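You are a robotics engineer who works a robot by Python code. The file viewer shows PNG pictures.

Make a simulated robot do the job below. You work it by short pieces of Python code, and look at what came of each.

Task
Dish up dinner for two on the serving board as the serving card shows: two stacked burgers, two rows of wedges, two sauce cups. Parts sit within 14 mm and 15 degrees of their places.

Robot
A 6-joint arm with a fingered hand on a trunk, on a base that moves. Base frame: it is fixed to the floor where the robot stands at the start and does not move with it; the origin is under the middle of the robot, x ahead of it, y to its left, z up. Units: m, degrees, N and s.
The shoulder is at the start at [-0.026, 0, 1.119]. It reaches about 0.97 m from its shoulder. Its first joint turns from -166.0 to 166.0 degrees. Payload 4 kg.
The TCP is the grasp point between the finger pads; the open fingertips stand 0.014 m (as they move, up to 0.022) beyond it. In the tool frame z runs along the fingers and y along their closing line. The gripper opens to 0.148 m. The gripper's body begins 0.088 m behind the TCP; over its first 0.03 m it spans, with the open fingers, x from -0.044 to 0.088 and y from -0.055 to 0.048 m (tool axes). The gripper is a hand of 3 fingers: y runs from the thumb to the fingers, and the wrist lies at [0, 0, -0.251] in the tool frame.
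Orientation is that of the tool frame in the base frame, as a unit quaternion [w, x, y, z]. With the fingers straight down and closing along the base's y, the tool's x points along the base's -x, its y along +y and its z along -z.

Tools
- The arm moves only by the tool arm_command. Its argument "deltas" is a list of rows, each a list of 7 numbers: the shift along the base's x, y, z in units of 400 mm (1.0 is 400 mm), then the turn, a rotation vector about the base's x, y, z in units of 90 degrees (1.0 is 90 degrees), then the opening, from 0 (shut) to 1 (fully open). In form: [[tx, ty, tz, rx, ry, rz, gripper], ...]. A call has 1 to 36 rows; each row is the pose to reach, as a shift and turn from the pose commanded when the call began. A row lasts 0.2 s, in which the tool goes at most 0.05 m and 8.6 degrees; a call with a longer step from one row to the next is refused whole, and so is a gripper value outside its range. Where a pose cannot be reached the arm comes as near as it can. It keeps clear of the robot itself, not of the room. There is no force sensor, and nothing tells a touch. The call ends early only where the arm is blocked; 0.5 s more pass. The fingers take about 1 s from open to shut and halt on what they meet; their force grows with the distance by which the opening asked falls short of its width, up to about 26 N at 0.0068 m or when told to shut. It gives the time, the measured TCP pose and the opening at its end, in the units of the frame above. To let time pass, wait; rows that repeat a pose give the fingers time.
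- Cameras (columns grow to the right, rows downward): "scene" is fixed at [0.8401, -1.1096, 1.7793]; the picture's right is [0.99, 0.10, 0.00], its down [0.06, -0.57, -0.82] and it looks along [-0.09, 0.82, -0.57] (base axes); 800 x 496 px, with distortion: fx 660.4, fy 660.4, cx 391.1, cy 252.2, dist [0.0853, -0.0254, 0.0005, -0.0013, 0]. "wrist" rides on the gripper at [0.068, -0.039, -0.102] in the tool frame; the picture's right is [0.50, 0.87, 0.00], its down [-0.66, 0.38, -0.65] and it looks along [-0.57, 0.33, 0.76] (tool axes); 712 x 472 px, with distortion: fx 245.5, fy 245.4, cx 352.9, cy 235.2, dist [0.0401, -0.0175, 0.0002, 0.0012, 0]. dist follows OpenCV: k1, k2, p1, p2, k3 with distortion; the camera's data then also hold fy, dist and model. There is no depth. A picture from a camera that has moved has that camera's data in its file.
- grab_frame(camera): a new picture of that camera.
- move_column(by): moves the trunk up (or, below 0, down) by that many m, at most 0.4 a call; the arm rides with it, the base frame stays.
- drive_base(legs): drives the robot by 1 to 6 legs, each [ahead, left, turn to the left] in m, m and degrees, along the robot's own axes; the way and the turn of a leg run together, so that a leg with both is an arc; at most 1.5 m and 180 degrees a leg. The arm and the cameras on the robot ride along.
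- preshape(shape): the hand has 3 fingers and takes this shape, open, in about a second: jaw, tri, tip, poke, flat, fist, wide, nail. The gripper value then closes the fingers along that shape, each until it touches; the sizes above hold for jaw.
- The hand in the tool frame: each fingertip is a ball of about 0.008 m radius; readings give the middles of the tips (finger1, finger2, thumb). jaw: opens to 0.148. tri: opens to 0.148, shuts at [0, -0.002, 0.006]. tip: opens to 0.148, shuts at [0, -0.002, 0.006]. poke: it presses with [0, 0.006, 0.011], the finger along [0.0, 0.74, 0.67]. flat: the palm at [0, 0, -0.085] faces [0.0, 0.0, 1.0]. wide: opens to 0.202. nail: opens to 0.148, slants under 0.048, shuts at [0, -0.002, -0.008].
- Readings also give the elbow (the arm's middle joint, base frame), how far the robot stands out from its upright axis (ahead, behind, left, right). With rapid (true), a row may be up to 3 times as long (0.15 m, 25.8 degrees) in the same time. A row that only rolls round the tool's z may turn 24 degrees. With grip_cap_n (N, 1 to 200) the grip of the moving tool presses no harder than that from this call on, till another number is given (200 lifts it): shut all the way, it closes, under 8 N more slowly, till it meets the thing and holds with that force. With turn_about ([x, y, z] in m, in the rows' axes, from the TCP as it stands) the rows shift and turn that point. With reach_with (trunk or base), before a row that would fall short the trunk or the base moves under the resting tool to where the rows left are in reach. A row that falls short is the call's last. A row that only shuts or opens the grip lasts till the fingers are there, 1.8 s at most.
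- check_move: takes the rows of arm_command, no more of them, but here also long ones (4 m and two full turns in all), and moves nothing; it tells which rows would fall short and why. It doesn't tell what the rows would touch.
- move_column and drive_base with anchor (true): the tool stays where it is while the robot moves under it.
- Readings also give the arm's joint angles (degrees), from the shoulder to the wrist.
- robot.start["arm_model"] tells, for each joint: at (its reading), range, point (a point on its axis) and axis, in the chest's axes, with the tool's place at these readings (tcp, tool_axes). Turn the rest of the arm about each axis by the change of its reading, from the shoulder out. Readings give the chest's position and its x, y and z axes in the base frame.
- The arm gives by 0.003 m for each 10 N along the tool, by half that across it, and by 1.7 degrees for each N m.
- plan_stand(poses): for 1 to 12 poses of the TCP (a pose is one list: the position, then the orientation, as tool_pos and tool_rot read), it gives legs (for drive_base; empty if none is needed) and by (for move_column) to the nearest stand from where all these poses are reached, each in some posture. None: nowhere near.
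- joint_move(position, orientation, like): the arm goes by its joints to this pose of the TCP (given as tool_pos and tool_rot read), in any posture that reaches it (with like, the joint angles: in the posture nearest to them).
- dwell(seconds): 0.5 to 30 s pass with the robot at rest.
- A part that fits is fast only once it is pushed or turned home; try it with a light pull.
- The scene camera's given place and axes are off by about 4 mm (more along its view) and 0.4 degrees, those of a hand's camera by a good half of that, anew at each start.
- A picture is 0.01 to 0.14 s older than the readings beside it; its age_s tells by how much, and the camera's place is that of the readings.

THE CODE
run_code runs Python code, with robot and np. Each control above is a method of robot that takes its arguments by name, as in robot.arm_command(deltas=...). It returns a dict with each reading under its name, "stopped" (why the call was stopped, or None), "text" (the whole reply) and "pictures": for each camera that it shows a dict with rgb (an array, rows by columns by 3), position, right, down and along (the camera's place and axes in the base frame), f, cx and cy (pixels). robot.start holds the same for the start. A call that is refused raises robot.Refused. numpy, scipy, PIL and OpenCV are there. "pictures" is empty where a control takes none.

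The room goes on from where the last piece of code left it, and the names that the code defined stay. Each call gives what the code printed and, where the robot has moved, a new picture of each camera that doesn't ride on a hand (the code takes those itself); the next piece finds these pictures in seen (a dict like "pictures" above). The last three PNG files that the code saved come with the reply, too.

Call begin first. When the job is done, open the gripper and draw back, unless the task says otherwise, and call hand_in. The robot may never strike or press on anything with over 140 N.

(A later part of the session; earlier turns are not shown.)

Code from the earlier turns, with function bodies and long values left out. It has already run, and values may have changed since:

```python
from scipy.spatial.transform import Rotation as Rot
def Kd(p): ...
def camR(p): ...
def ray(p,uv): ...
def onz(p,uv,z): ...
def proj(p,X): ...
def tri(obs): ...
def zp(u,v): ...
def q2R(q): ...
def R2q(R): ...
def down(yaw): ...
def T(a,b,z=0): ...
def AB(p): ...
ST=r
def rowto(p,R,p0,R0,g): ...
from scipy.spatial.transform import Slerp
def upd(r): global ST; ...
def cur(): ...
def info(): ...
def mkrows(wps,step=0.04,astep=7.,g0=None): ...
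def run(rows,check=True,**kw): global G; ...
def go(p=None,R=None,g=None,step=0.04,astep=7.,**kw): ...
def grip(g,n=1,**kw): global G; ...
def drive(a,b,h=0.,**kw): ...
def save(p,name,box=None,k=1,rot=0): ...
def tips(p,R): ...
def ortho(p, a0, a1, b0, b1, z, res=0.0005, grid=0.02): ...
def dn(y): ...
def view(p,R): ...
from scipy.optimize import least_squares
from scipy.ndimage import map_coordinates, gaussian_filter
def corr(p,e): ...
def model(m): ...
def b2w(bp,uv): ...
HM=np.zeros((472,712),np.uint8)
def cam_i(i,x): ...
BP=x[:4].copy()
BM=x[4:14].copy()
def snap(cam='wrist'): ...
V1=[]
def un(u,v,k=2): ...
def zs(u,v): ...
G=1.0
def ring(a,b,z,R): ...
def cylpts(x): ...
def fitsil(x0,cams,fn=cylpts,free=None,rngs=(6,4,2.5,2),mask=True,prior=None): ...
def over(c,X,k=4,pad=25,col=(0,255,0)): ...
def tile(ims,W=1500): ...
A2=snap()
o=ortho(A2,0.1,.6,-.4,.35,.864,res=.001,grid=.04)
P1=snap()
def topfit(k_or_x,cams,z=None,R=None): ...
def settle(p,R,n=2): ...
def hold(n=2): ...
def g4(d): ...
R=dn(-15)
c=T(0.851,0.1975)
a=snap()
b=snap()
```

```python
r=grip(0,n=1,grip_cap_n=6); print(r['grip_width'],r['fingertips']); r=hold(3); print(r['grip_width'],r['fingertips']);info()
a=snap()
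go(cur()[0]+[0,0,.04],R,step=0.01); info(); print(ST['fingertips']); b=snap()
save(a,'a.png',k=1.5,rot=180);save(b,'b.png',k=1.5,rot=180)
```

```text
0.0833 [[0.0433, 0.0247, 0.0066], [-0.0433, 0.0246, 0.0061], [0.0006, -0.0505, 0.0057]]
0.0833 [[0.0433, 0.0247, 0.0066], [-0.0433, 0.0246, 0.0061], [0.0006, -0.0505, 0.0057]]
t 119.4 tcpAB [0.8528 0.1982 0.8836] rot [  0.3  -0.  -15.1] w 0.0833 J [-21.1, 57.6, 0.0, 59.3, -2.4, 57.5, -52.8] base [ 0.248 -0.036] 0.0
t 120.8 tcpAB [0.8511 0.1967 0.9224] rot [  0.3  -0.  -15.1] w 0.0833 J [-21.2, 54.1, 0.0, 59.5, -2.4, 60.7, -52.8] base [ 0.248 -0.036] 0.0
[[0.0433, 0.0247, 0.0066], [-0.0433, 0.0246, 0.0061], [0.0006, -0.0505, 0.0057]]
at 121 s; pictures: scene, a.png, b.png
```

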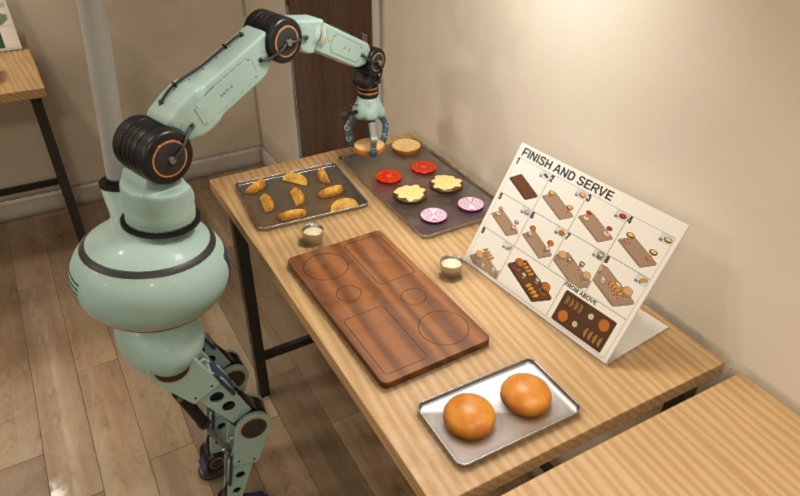

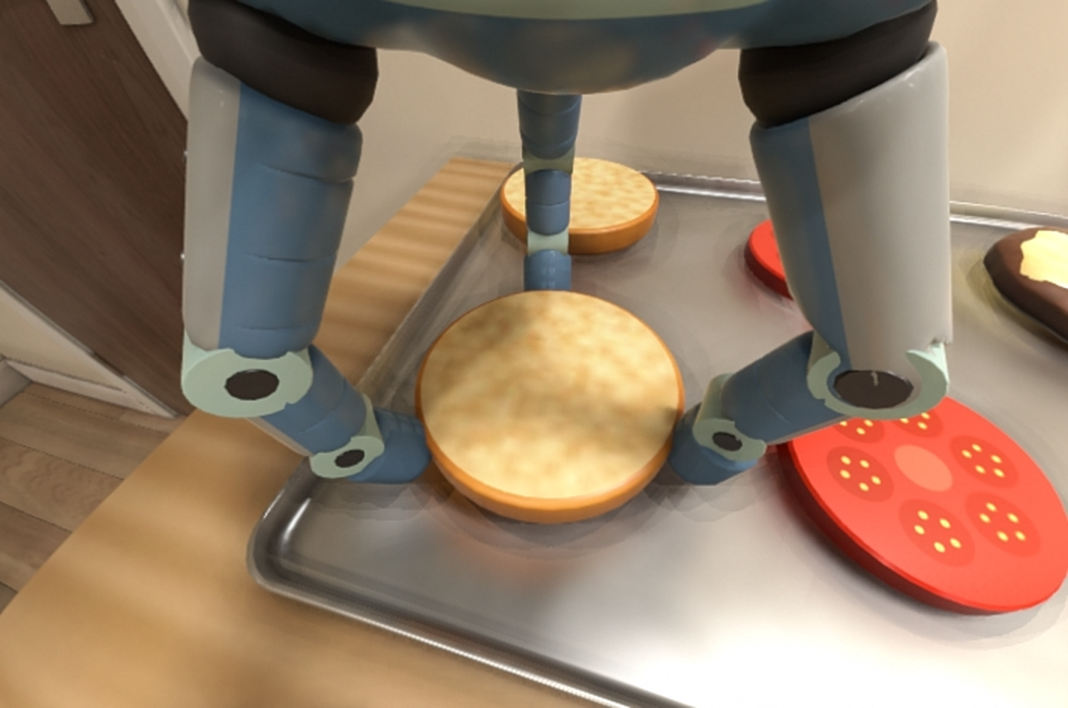

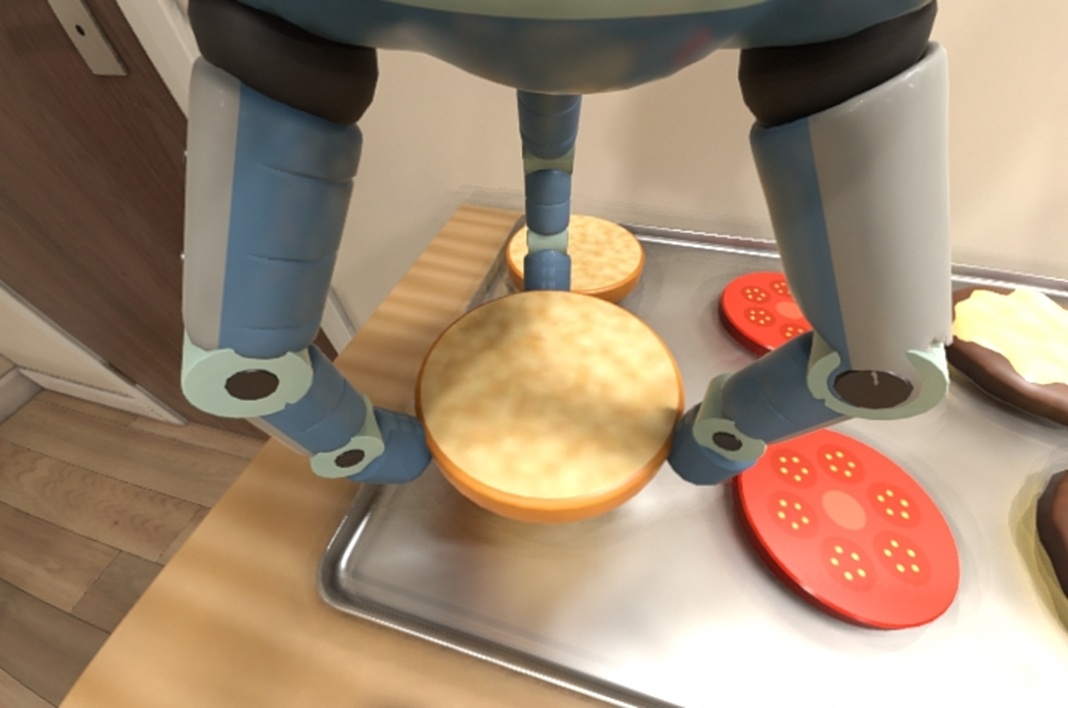

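```python
B2=b2w(BP,(.1545,.058))[0];B1=b2w(BP,(-.1545,-.058))[0];C2=b2w(BP,(.040,.058))[0];C1=b2w(BP,(-.040,-.058))[0]
print(AB(B1),AB(B2),AB(C1),AB(C2)); ZB=BP[2]
def up(p,z): q=np.array(p,float).copy();q[2]=z;return q
def boardfit(c,rngs=(5,3,2)):
    bp=BP.copy();pt,nr=model(BM)
    for rng in rngs:
        X=b2w(bp,pt);front=((X-c['position'])@c['along'])>0.05;uv=proj(c,X);tg=proj(c,b2w(bp,pt+1e-3*np.c_[-nr[:,1],nr[:,0]]))-uv
        n=np.c_[-tg[:,1],tg[:,0]];n/=np.linalg.norm(n,axis=1)[:,None]
        im=c['rgb'][...,0].astype(float);dg=gaussian_filter(im,0.8)-gaussian_filter(im,2.5)
        ts=np.arange(-rng,rng+.01,.1);Sx=uv[:,None]+ts[None,:,None]*n[:,None]
        val=map_coordinates(dg,[Sx[...,1],Sx[...,0]],order=1,mode='nearest');k=val.argmin(1);o=uv+ts[k][:,None]*n
        H_,W_=im.shape;Xc=(X-c['position'])@camR(c).T;ok=front&(np.hypot(Xc[:,0],Xc[:,1])<1.8*Xc[:,2])&(val.min(1)<-4)&(k>0)&(k<len(ts)-1)&(uv[:,0]>8)&(uv[:,0]<W_-8)&(uv[:,1]>8)&(uv[:,1]<H_-8)
        if W_==712: ok&=HM[np.clip(uv[:,1].astype(int),0,471),np.clip(uv[:,0].astype(int),0,711)]==0
        s=least_squares(lambda y:((proj(c,b2w([y[0],y[1],bp[2],y[2]],pt[ok]))-o[ok])*n[ok]).sum(1),bp[[0,1,3]],loss='cauchy',f_scale=.5,x_scale=.001);bp[[0,1,3]]=s.x
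    print('board shift mm',np.round((bp-BP)[:2]*1000,1),'deg',round(np.degrees(bp[3]-BP[3]),2),ok.sum(),round(np.median(abs(s.fun)),2));return bp
go(up(cur()[0],.96),R); go(T(0.66,-0.30,.96),dn(-30),step=0.035); a=snap(); boardfit(a)
R=dn(-30); go(up(B2,.96),R,step=0.035); go(up(B2,.925),R,step=0.015); hold(); settle(up(B2,.925),R); info()
b=snap(); save(over(b,ring(*AB(B2),.051),k=3,pad=60),'a.png',rot=180)
```

```text
[ 0.51507352 -0.24123416  0.88237059] [ 0.64097998 -0.54633179  0.88237059] [ 0.51876672 -0.35567458  0.88237059] [ 0.63728677 -0.43189137  0.88237059]
board shift mm [ 0.9 -0.8] deg 0.07 56 0.28
t 129.9 tcpAB [ 0.639  -0.5473  0.924 ] rot [ -0.2  -0.1 -30.2] w 0.0834 J [51.4, 53.5, 0.0, 64.2, 5.1, 58.7, -113.6] base [ 0.248 -0.036] 0.0
at 130 s; pictures: scene, a.png
```

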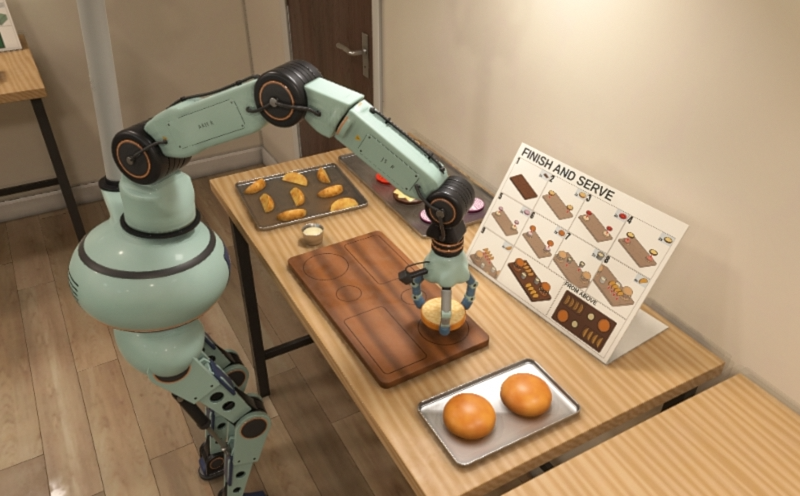

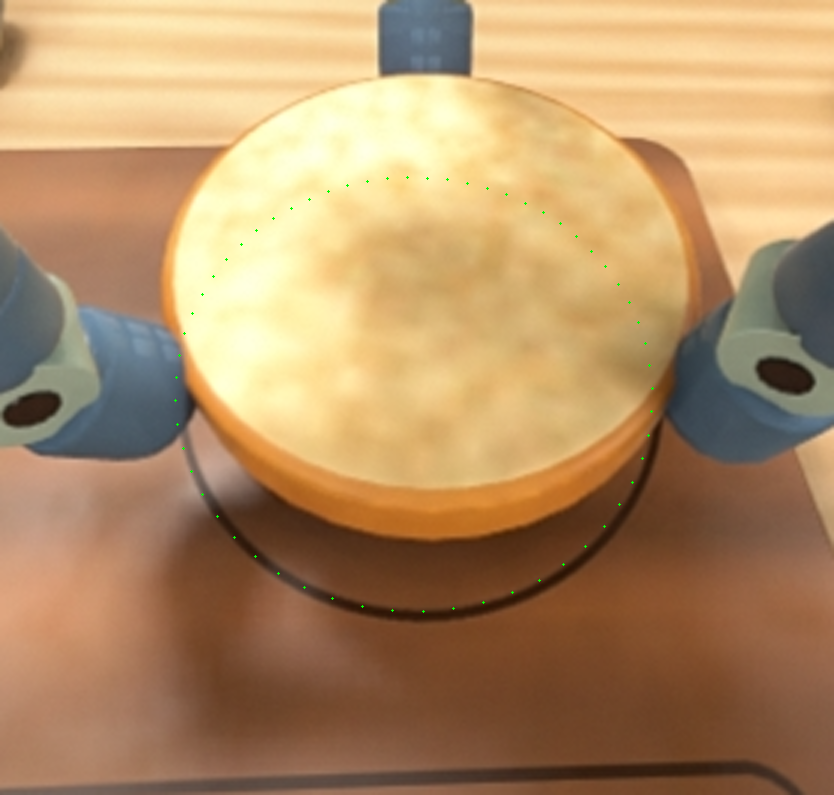

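```python
CMD=None
def upd(r):
    global ST,CMD
    if 'tool_pos' in r: ST=r
    if r.get('stopped'): print('STOPPED:',r['stopped']); CMD=None
    return r
def cmd():
    global CMD
    if CMD is None: CMD=cur()
    return CMD
def blend(k=.35):
    global CMD
    p,R=cmd();pm,Rm=cur();CMD=(p+k*(pm-p),Rot.from_rotvec(k*(Rm*R.inv()).as_rotvec())*R)
def mkrows(wps,step=0.04,astep=7.,g0=None):
    p,R=cmd(); rows=[]; g=G if g0 is None else g0
    for wp in wps:
        p1=p if wp[0] is None else np.array(wp[0],float); R1=R if wp[1] is None else wp[1]; g1=g if len(wp)<3 or wp[2] is None else wp[2]
        st=wp[3] if len(wp)>3 else step
        n=int(max(1,np.ceil(np.linalg.norm(p1-p)/st),np.ceil(np.degrees((R1*R.inv()).magnitude())/astep)))
        sl=Slerp([0,1],Rot.concatenate([R,R1]))
        for i in range(1,n+1):
            t=i/n; rows.append((p+(p1-p)*t,sl(t),g+(g1-g)*t))
        p,R,g=p1,R1,g1
    return rows
def run(rows,check=True,**kw):
    global G,CMD
    while rows:
        ch,rows=rows[:36],rows[36:]
        p0,R0=cmd(); d=[[float(x) for x in rowto(p,R,p0,R0,g)] for p,R,g in ch]
        if check:
            c=robot.check_move(deltas=d)
            if c.get('would fall short'): raise RuntimeError(c['text'])
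        r=robot.arm_command(deltas=d,**kw); G=ch[-1][2]; CMD=(ch[-1][0],ch[-1][1]); upd(r)
        if r.get('stopped'): info(); raise RuntimeError('stopped')
    return r
def fly(p=None,R=None,g=None,step=.035,**kw):   # free move, then settle and trim
    go(p,R,g,step=step,**kw); hold(2); blend()
_drive=drive
def drive(*a,**k):
    global CMD
    r=_drive(*a,**k); CMD=None; return r
fly(up(B2,.915),R,step=.01);info();fly(up(B2,.908),R,step=.01);info()
go(up(B2,.8995),R,step=.005);hold();info()
grip(g4(.10),n=3);info()
fly(up(B2,.96),R,step=.015);go(g=1.0)
a=snap();print(AB(B2),topfit([.641,-.546,ZB+.019,.044],[a]));save(a,'a.png',k=1.5,rot=180)
```

```text
t 131.0 tcpAB [ 0.6418 -0.5457  0.9146] rot [ -0.2  -0.1 -29.8] w 0.0834 J [51.1, 54.3, 0.0, 64.0, 5.1, 58.1, -113.9] base [ 0.248 -0.036] 0.0
t 132.1 tcpAB [ 0.6424 -0.5468  0.9074] rot [ -0.2  -0.1 -29.8] w 0.0834 J [51.1, 54.9, 0.0, 64.0, 5.2, 57.4, -113.9] base [ 0.248 -0.036] 0.0
t 133.4 tcpAB [ 0.6419 -0.5462  0.8989] rot [ -0.3  -0.  -29.8] w 0.0834 J [51.1, 55.5, 0.0, 64.3, 5.2, 56.6, -114.0] base [ 0.248 -0.036] 0.0
t 134.8 tcpAB [ 0.6419 -0.5462  0.899 ] rot [ -0.2  -0.1 -29.8] w 0.0992 J [51.1, 55.5, 0.0, 64.3, 5.2, 56.6, -114.0] base [ 0.248 -0.036] 0.0
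[ 0.64097998 -0.54633179  0.88237059] (array([ 0.63925141, -0.5482159 ,  0.90137059,  0.04281868]), np.float64(0.33380469009445557))
at 138 s; pictures: scene, a.png
```

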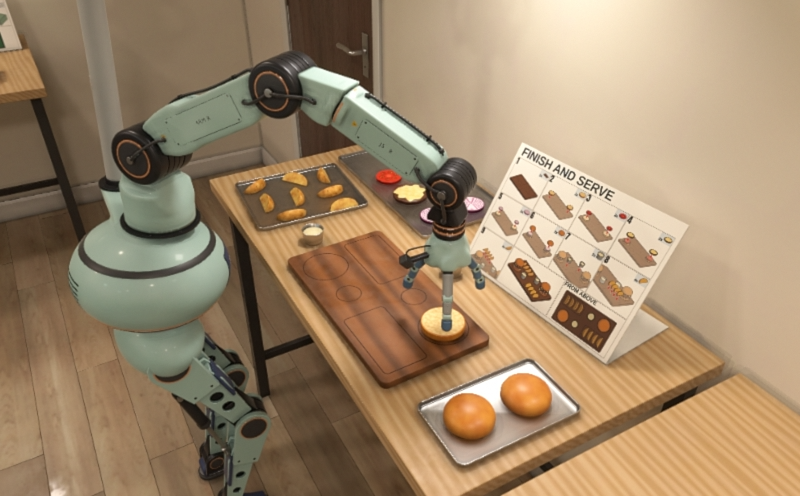

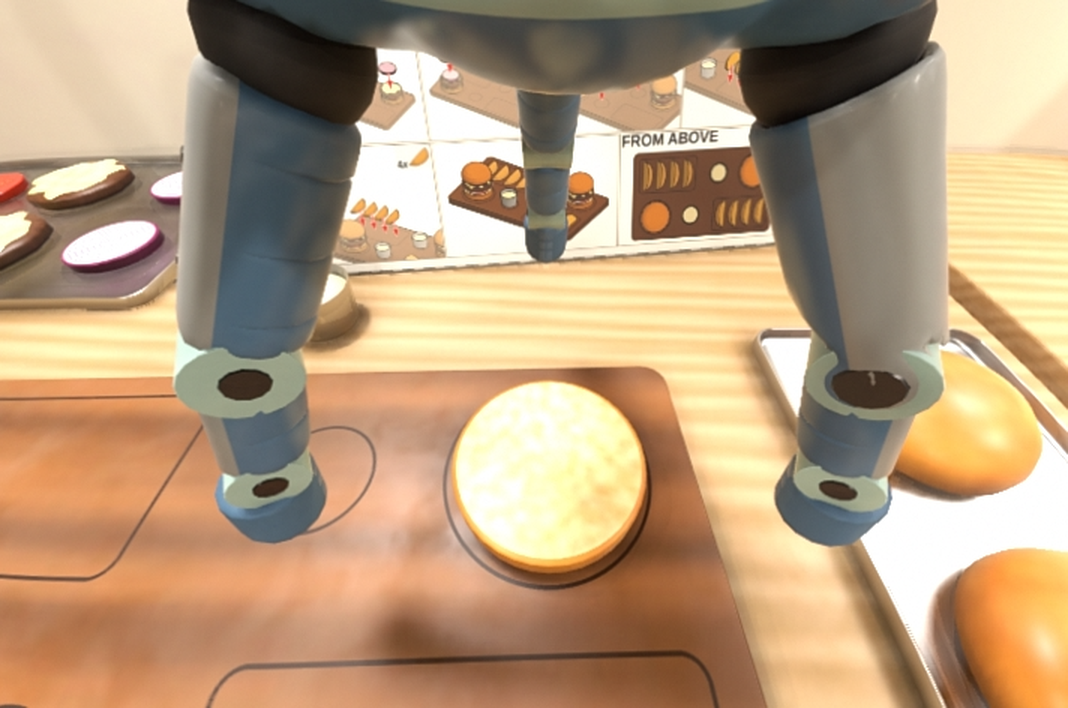

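```python
fly(T(0.62,-0.3,1.05),dn(-10)); fly(T(0.58,0.25,1.15),dn(60)); a=snap(); save(a,'a.png',k=1.6,rot=180)
save(ortho(a,-.5,1.3,.2,1.8,0,res=.002,grid=.1),'b.png')
```

```text
at 145 s; pictures: scene, a.png, b.png
```

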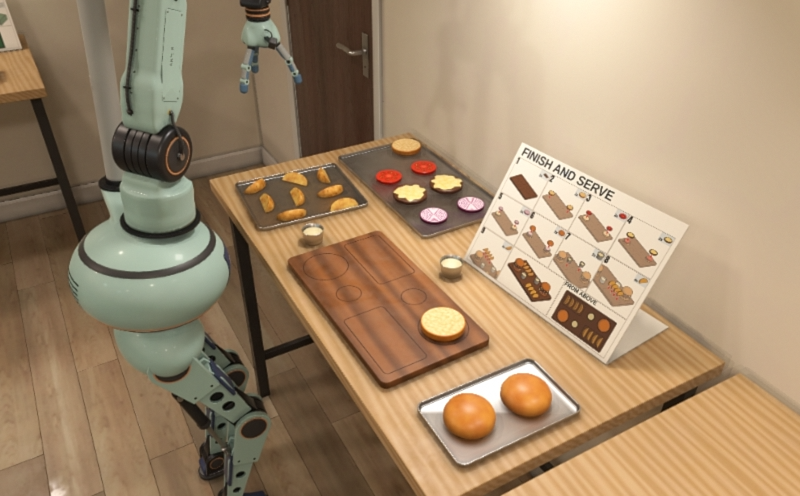

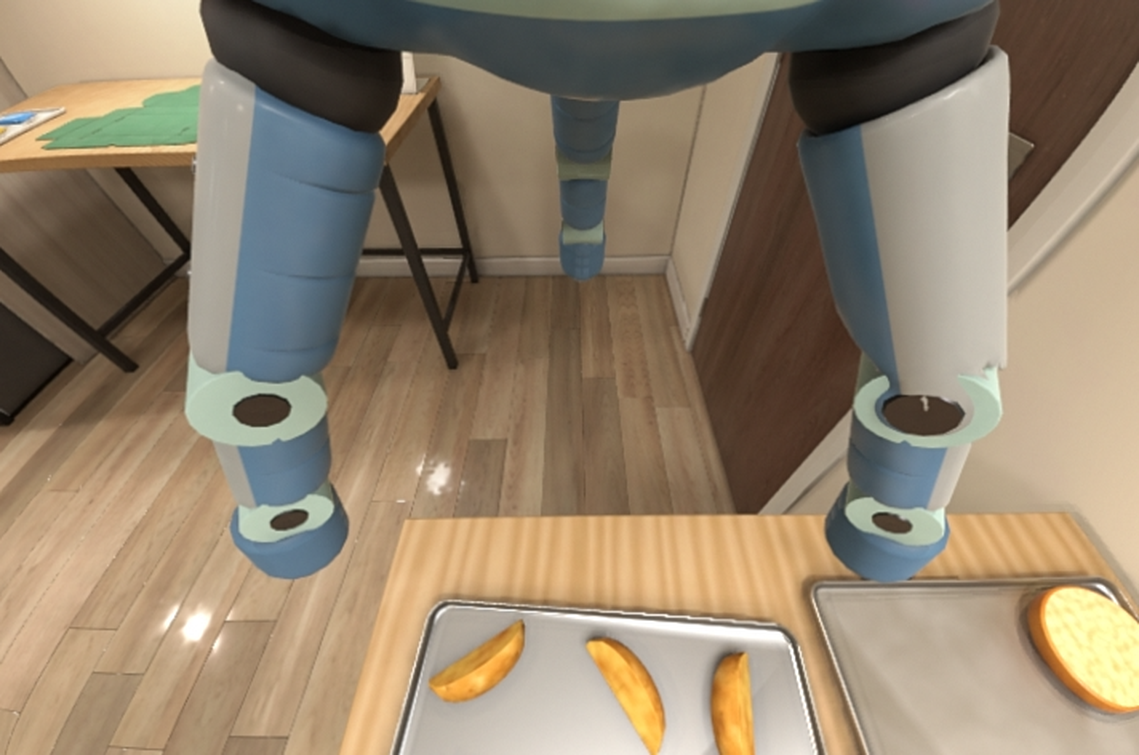

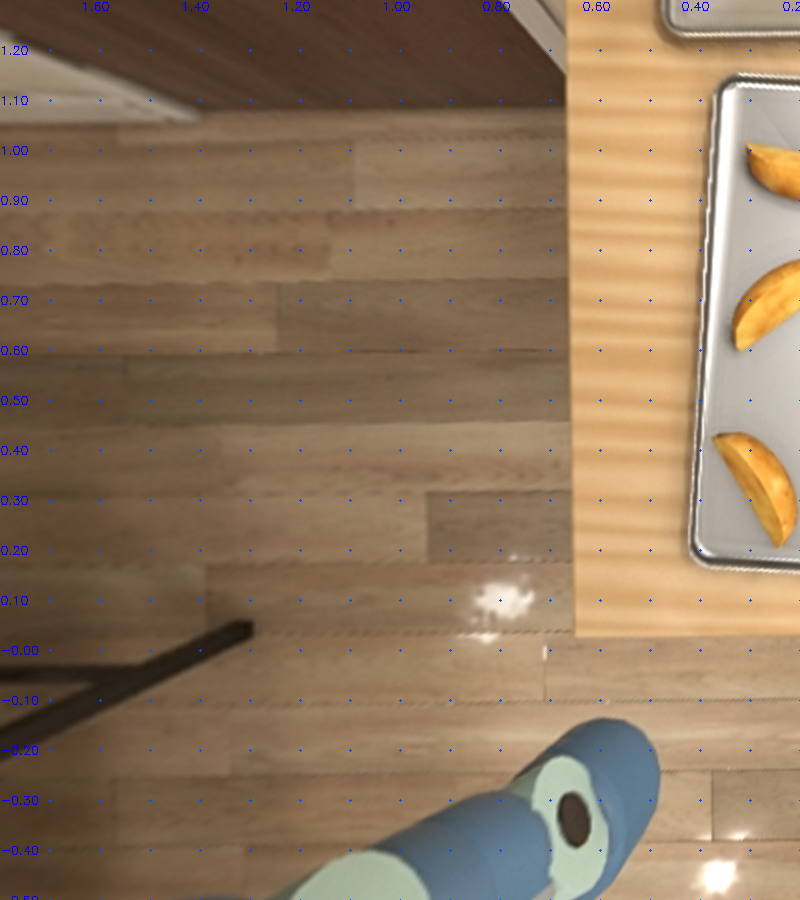

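```python
fly(T(0.57,-0.20,1.08),dn(0))
drive(0.10,-0.04); drive(0.10,0.62); drive(0.52,0.62)
fly(T(0.93,0.22,0.99),dn(-15)); a=snap(); print(topfit([.983,.213,.885,.044],[a]),topfit([.983,.213,.885,.044],[a,P1,V1[1]]))
save(ortho(a,.88,1.09,.08,.34,.876,res=.0003,grid=.01),'a.png');save(a,'b.png',k=1.5,rot=180)
```

```text
t 150.3 tcpAB [ 0.4211 -0.2027  1.0808] rot [-0.   0.1 -0.1] w 0.1478 J [26.5, 1.2, 0.0, 122.3, 3.4, 51.3, -118.5] base [ 0.1   -0.049] -0.2
t 156.5 tcpAB [0.4192 0.4724 1.082 ] rot [0.  0.  0.1] w 0.1478 J [26.5, 1.2, 0.0, 122.3, 3.4, 51.3, -118.4] base [0.097 0.628] 0.1
t 159.5 tcpAB [0.8403 0.4642 1.0816] rot [0.  0.  0.1] w 0.1478 J [26.5, 1.2, 0.0, 122.2, 3.4, 51.3, -118.5] base [0.519 0.625] 0.1
(array([0.98388019, 0.2128748 , 0.885     , 0.04444921]), np.float64(0.3131787164718218)) (array([0.98281086, 0.21270107, 0.88667214, 0.04398243]), np.float64(0.3430411815397743))
at 162 s; pictures: scene, a.png, b.png
```

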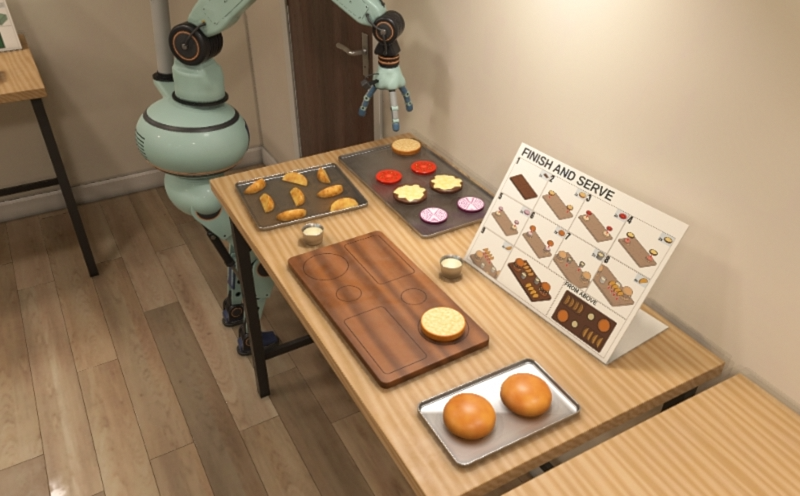

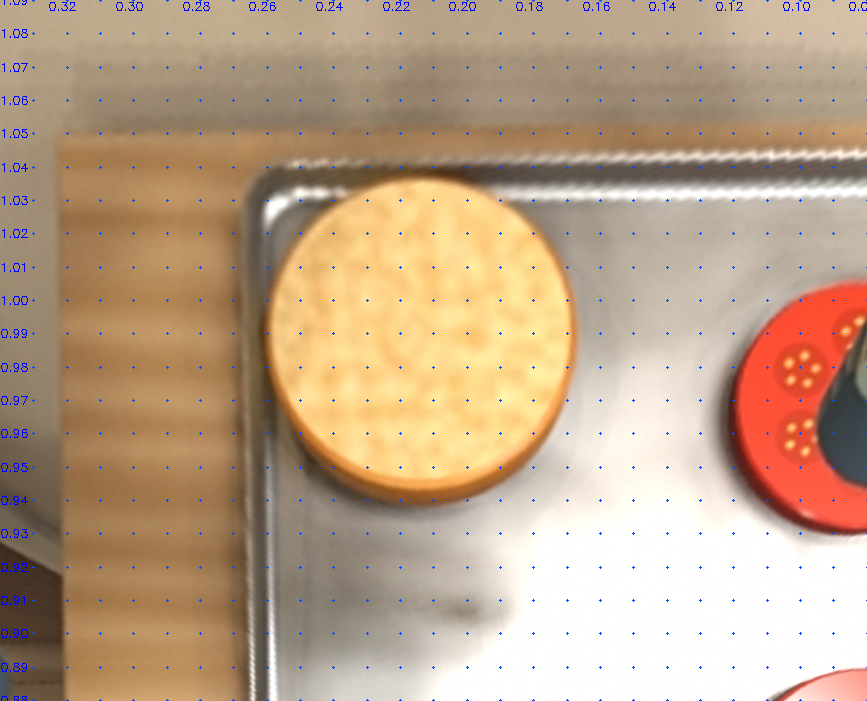

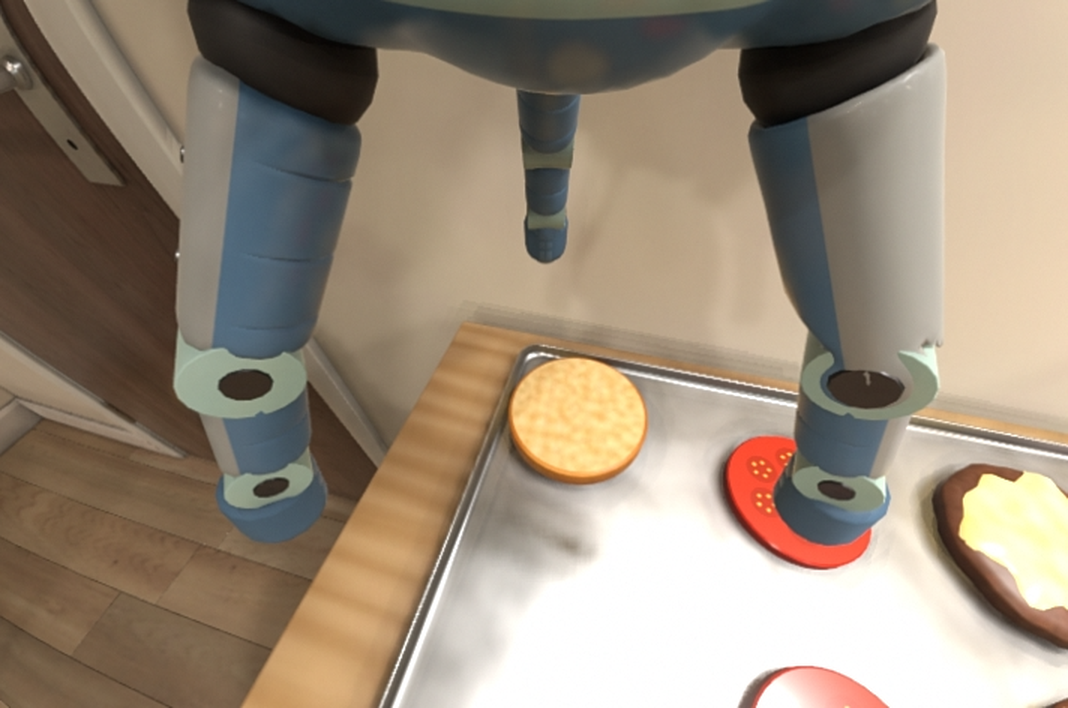

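```python
R=dn(11);c=T(0.983,0.2128)
fly(T(0.95,0.21,0.95),R,g=g4(0.10))
fly(up(c,.92),R,step=.015);info();fly(up(c,.908),R,step=.01);info();print(ST['fingertips'])
a=snap();save(a,'a.png',k=1.5,rot=180)
go(up(c,.886),R,step=.008);hold();info();print(ST['fingertips']);b=snap();save(b,'b.png',k=1.5,rot=180)
```

```text
t 165.3 tcpAB [0.9825 0.2131 0.9204] rot [-0.4 -0.2 10.8] w 0.1001 J [40.7, 49.7, 0.0, 70.8, 4.3, 54.8, -143.8] base [0.52  0.625] 0.1
t 166.7 tcpAB [0.9819 0.2142 0.9071] rot [ 0.1 -0.1 10.8] w 0.1001 J [40.8, 51.0, 0.0, 70.6, 5.0, 53.9, -144.4] base [0.52  0.625] 0.1
[[0.0503, 0.0292, 0.0062], [-0.0497, 0.0292, 0.0064], [0.0001, -0.0575, 0.0058]]
t 168.2 tcpAB [0.9834 0.212  0.8867] rot [ 0.1 -0.1 10.8] w 0.1001 J [40.6, 53.1, 0.0, 70.3, 5.1, 52.1, -144.4] base [0.52  0.625] 0.1
[[0.0503, 0.0292, 0.0062], [-0.0497, 0.0292, 0.0064], [0.0001, -0.0575, 0.0058]]
at 168 s; pictures: scene, a.png, b.png
```

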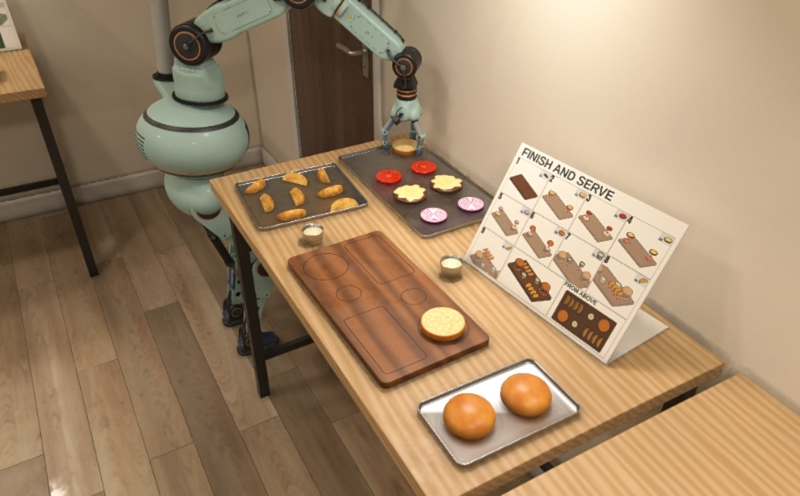

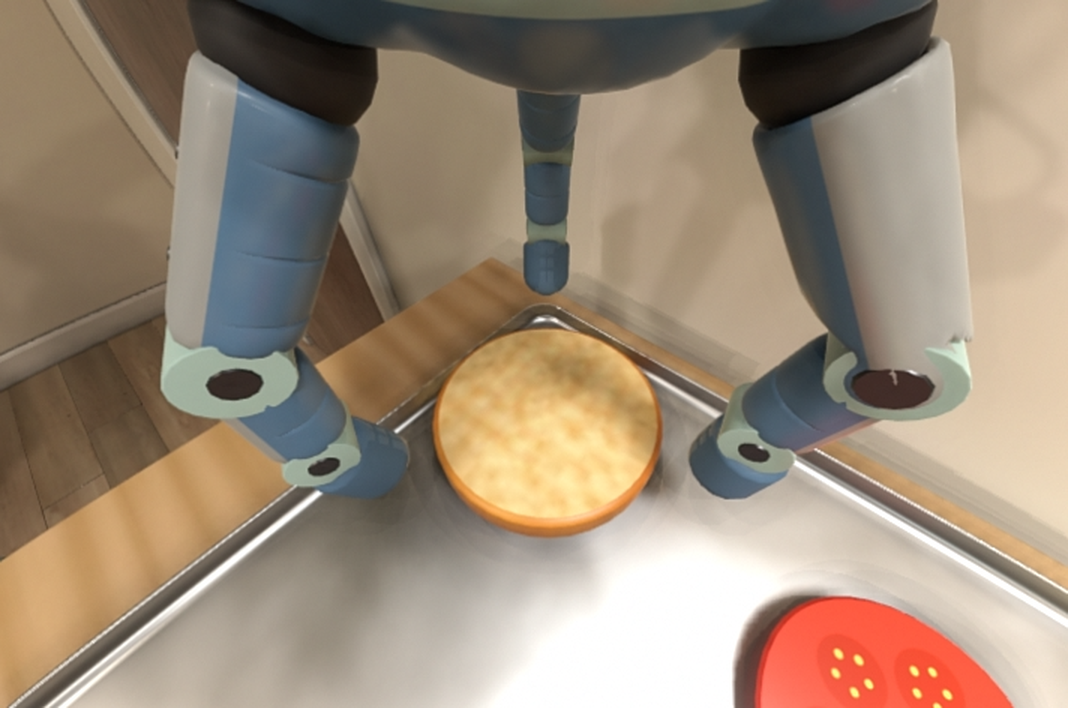

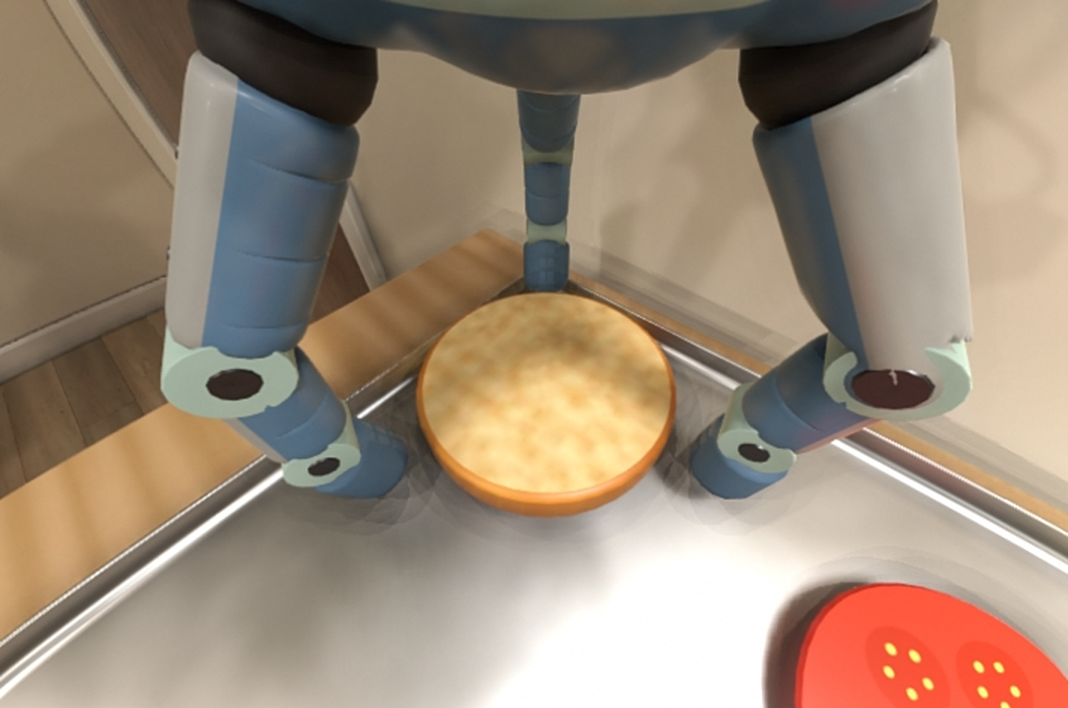

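```python
go(up(c,.8845),R);r=grip(0,n=1,grip_cap_n=7);hold(3);info();print(ST['fingertips']);zg=cur()[0][2]
go(up(c,.92),R,step=.01);fly(T(0.92,0.21,.95),dn(-10));info();print(ST['fingertips']);b=snap();save(b,'b.png',k=1.5,rot=180)
```

```text
t 170.8 tcpAB [0.9835 0.211  0.8852] rot [ 0.2 -0.2 10.8] w 0.0828 J [40.6, 53.2, 0.0, 70.3, 5.1, 52.0, -144.4] base [0.52  0.625] 0.1
[[0.0423, 0.0247, 0.0058], [-0.0425, 0.0233, 0.006], [0.0, -0.0507, 0.0058]]
t 173.8 tcpAB [0.9199 0.2086 0.9511] rot [  0.2   0.1 -10.2] w 0.0828 J [45.3, 41.5, 0.0, 82.5, 5.4, 52.2, -128.3] base [0.52  0.625] 0.1
[[0.0423, 0.0247, 0.0058], [-0.0407, 0.0226, 0.0056], [0.0, -0.0507, 0.0058]]
at 174 s; pictures: scene, b.png
```

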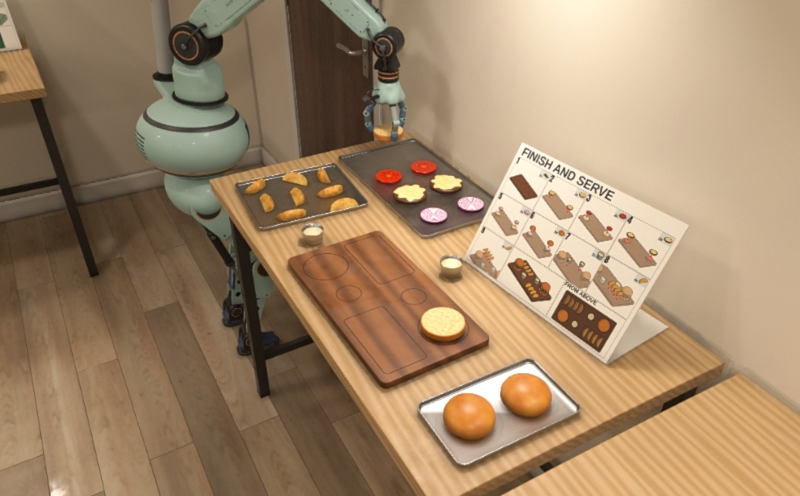

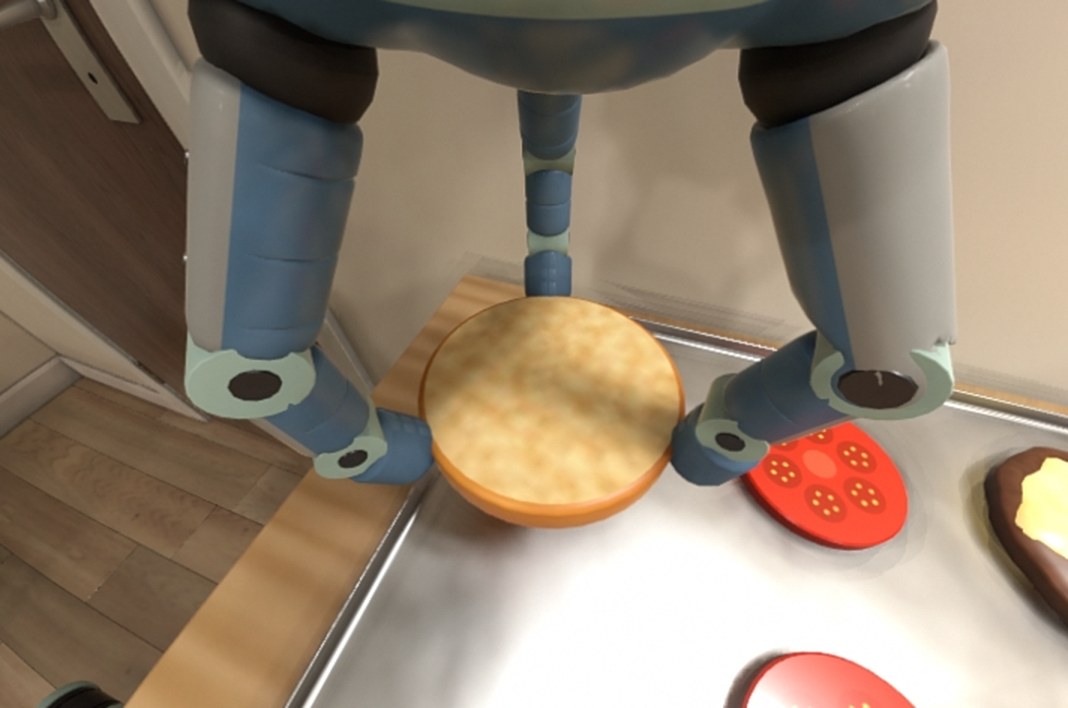

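```python
fly(T(0.92,0.25,1.0),dn(-30))
drive(0.12,0.625);drive(0.12,-0.04);drive(0.247,-0.04)
R=dn(-30);fly(T(0.56,-0.33,.98),R);a=snap();boardfit(a)
fly(up(B1,.96),R);fly(up(B1,.925),R,step=.015);info();print(ST['fingertips'])
b=snap(); p=cur()[0]; print(topfit([*AB(p)[:2],p[2]+.886-zg,.044],[b]))
save(over(b,ring(*AB(B1),.051),k=3,pad=60),'a.png',rot=180)
```

```text
t 178.1 tcpAB [0.5219 0.2496 1.0001] rot [ -0.1   0.1 -30. ] w 0.0822 J [42.6, 33.5, 0.0, 88.1, 4.8, 54.3, -105.2] base [0.119 0.622] 0.1
t 184.2 tcpAB [ 0.5231 -0.4173  1.0001] rot [ -0.1   0.2 -30.1] w 0.0825 J [42.6, 33.5, 0.0, 88.1, 4.8, 54.3, -105.2] base [ 0.122 -0.045] 0.4
t 185.8 tcpAB [ 0.6464 -0.4149  1.0004] rot [ -0.2   0.1 -30.3] w 0.0825 J [42.6, 33.5, 0.0, 88.1, 4.8, 54.3, -105.2] base [ 0.245 -0.037] -0.1
board shift mm [0.  2.8] deg 0.06 99 0.37
t 190.4 tcpAB [ 0.5153 -0.2413  0.9239] rot [ -0.1  -0.1 -29.8] w 0.0825 J [35.4, 18.4, 0.0, 134.3, 8.7, 22.6, -103.7] base [ 0.245 -0.037] -0.1
[[0.0431, 0.0237, 0.0067], [-0.041, 0.024, 0.0055], [0.0, -0.0507, 0.0058]]
(array([ 0.51315388, -0.24207945,  0.9247    ,  0.04275809]), np.float64(0.1961430636175518))
at 190 s; pictures: scene, a.png
```

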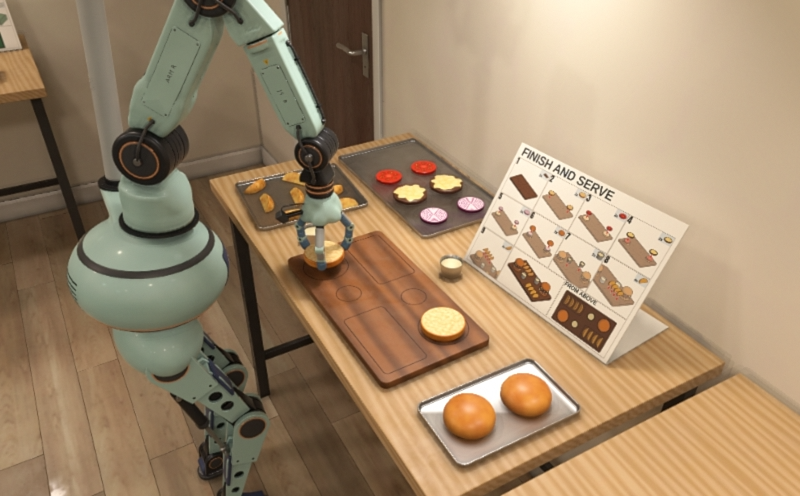

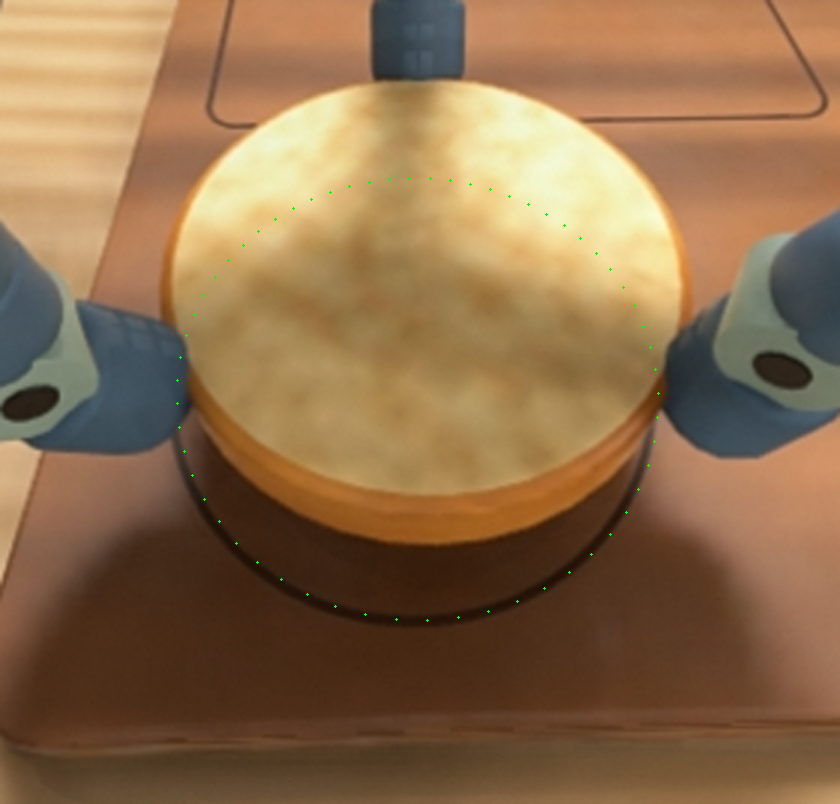

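```python
t=B1+T(.0015,.0015)
fly(up(t,.91),R,step=.01);go(up(t,.9005),R,step=.005);hold();info()
grip(g4(.10),n=3);fly(up(t,.96),R,step=.015);fly(T(.55,-.24,.97),g=1.0)
a=snap();boardfit(a);print(AB(B1),topfit([.515,-.241,ZB+.019,.044],[a]));save(a,'a.png',k=1.5,rot=180)
R=dn(0);c=T(0.851,0.0803)
fly(up(c,.96),R);b=snap();x,e=topfit([.851,.0803,.8775,.0366],[b]);print(x,e)
c=T(x[0],x[1]);fly(up(c,.91),R,g=g4(.092),step=.02);fly(up(c,.897),R,step=.01);info();fly(up(c,.888),R,step=.01);info()
go(up(c,.8815),R,step=.004);hold();info();print(ST['fingertips']);b=snap();save(b,'b.png',k=1.5,rot=180)
```

```text
t 192.9 tcpAB [ 0.5161 -0.2399  0.9016] rot [  0.3   0.  -30.2] w 0.0825 J [35.1, 22.3, 0.0, 134.3, 11.2, 18.9, -105.7] base [ 0.245 -0.037] -0.1
board shift mm [0.  0.2] deg -0.02 126 0.21
[ 0.51507352 -0.24123416  0.88237059] (array([ 0.51313256, -0.2410718 ,  0.90137059,  0.04381347]), np.float64(0.5061643149670843))
[0.8516157  0.08107199 0.8775     0.03670558] 0.1973163125539401
t 204.2 tcpAB [0.8504 0.0809 0.8967] rot [-0.1  0.2 -0.2] w 0.0926 J [-11.3, 51.1, 0.0, 69.8, -1.4, 53.6, -78.1] base [ 0.245 -0.037] -0.1
t 205.3 tcpAB [0.8513 0.0815 0.8884] rot [-0.2 -0.2  0.2] w 0.0926 J [-11.3, 51.7, 0.0, 70.1, -1.6, 52.5, -78.2] base [ 0.245 -0.037] -0.1
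t 206.5 tcpAB [0.8523 0.0803 0.8814] rot [-0.2 -0.2  0.2] w 0.0926 J [-11.2, 52.5, 0.0, 69.8, -1.6, 52.0, -78.3] base [ 0.245 -0.037] -0.1
[[0.048, 0.0272, 0.0057], [-0.0462, 0.0272, 0.0063], [0.0001, -0.054, 0.0055]]
at 207 s; pictures: scene, a.png, b.png
```

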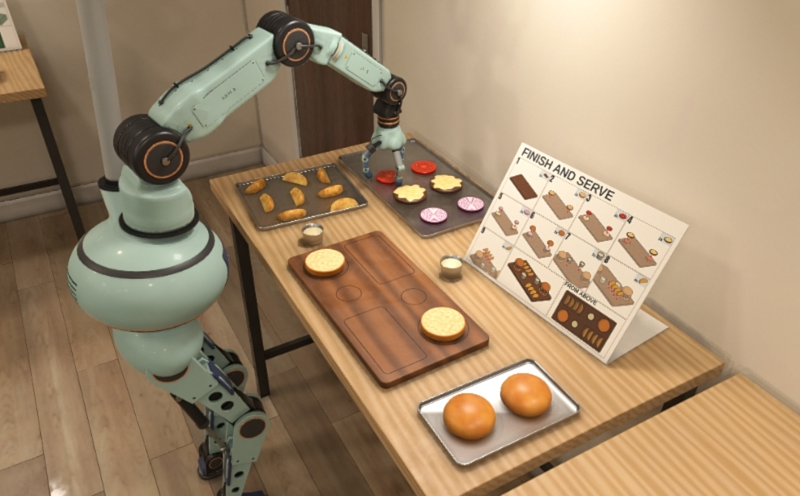

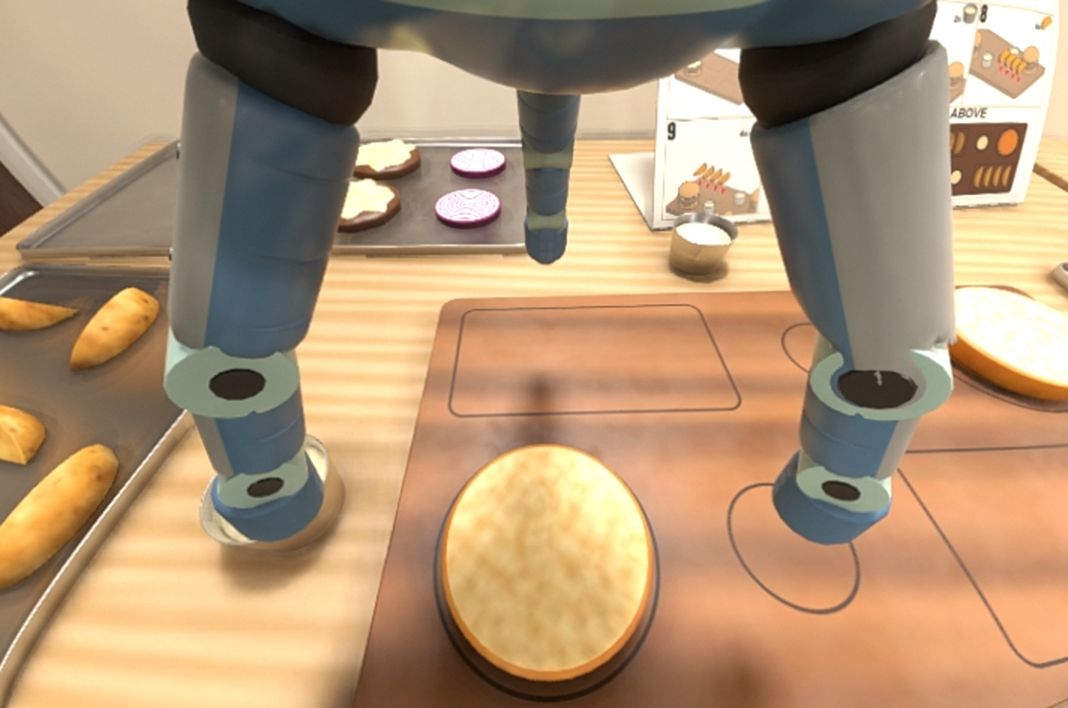

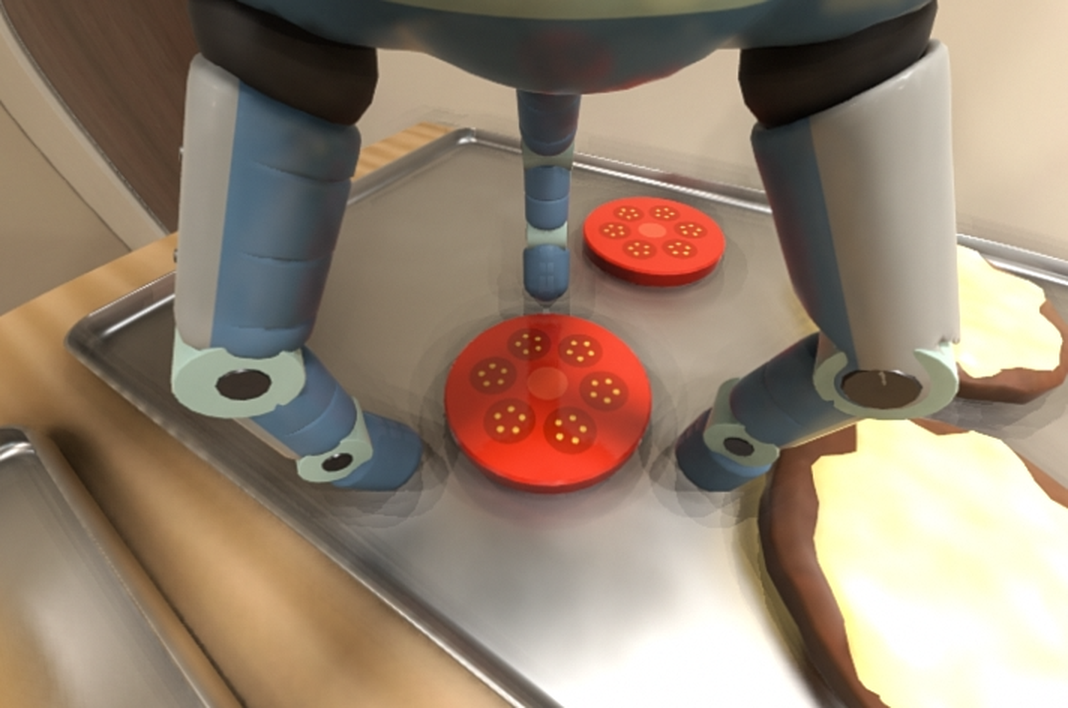

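```python
r=grip(0,n=1,grip_cap_n=5);hold(3);info();print(ST['fingertips']);zg=cur()[0][2];a=snap()
go(up(c,.91),R,step=.008);hold();info();print(ST['fingertips']);b=snap();save(tile([a['rgb'][::-1,::-1],b['rgb'][::-1,::-1]]),'b.png')
```

```text
t 208.8 tcpAB [0.8523 0.0803 0.8815] rot [-0.2 -0.2  0.2] w 0.0666 J [-11.2, 52.5, 0.0, 69.8, -1.6, 52.0, -78.3] base [ 0.245 -0.037] -0.1
[[0.0364, 0.0208, 0.006], [-0.0367, 0.0207, 0.0059], [0.0003, -0.0402, 0.006]]
t 211.0 tcpAB [0.8506 0.0812 0.9101] rot [-0.2 -0.2  0.2] w 0.0118 J [-11.3, 49.8, 0.0, 70.1, -1.6, 54.4, -78.2] base [ 0.245 -0.037] -0.1
[[0.013, 0.007, 0.0058], [-0.0135, 0.0078, 0.0062], [0.0006, -0.0127, 0.0067]]
at 211 s; pictures: scene, b.png
```

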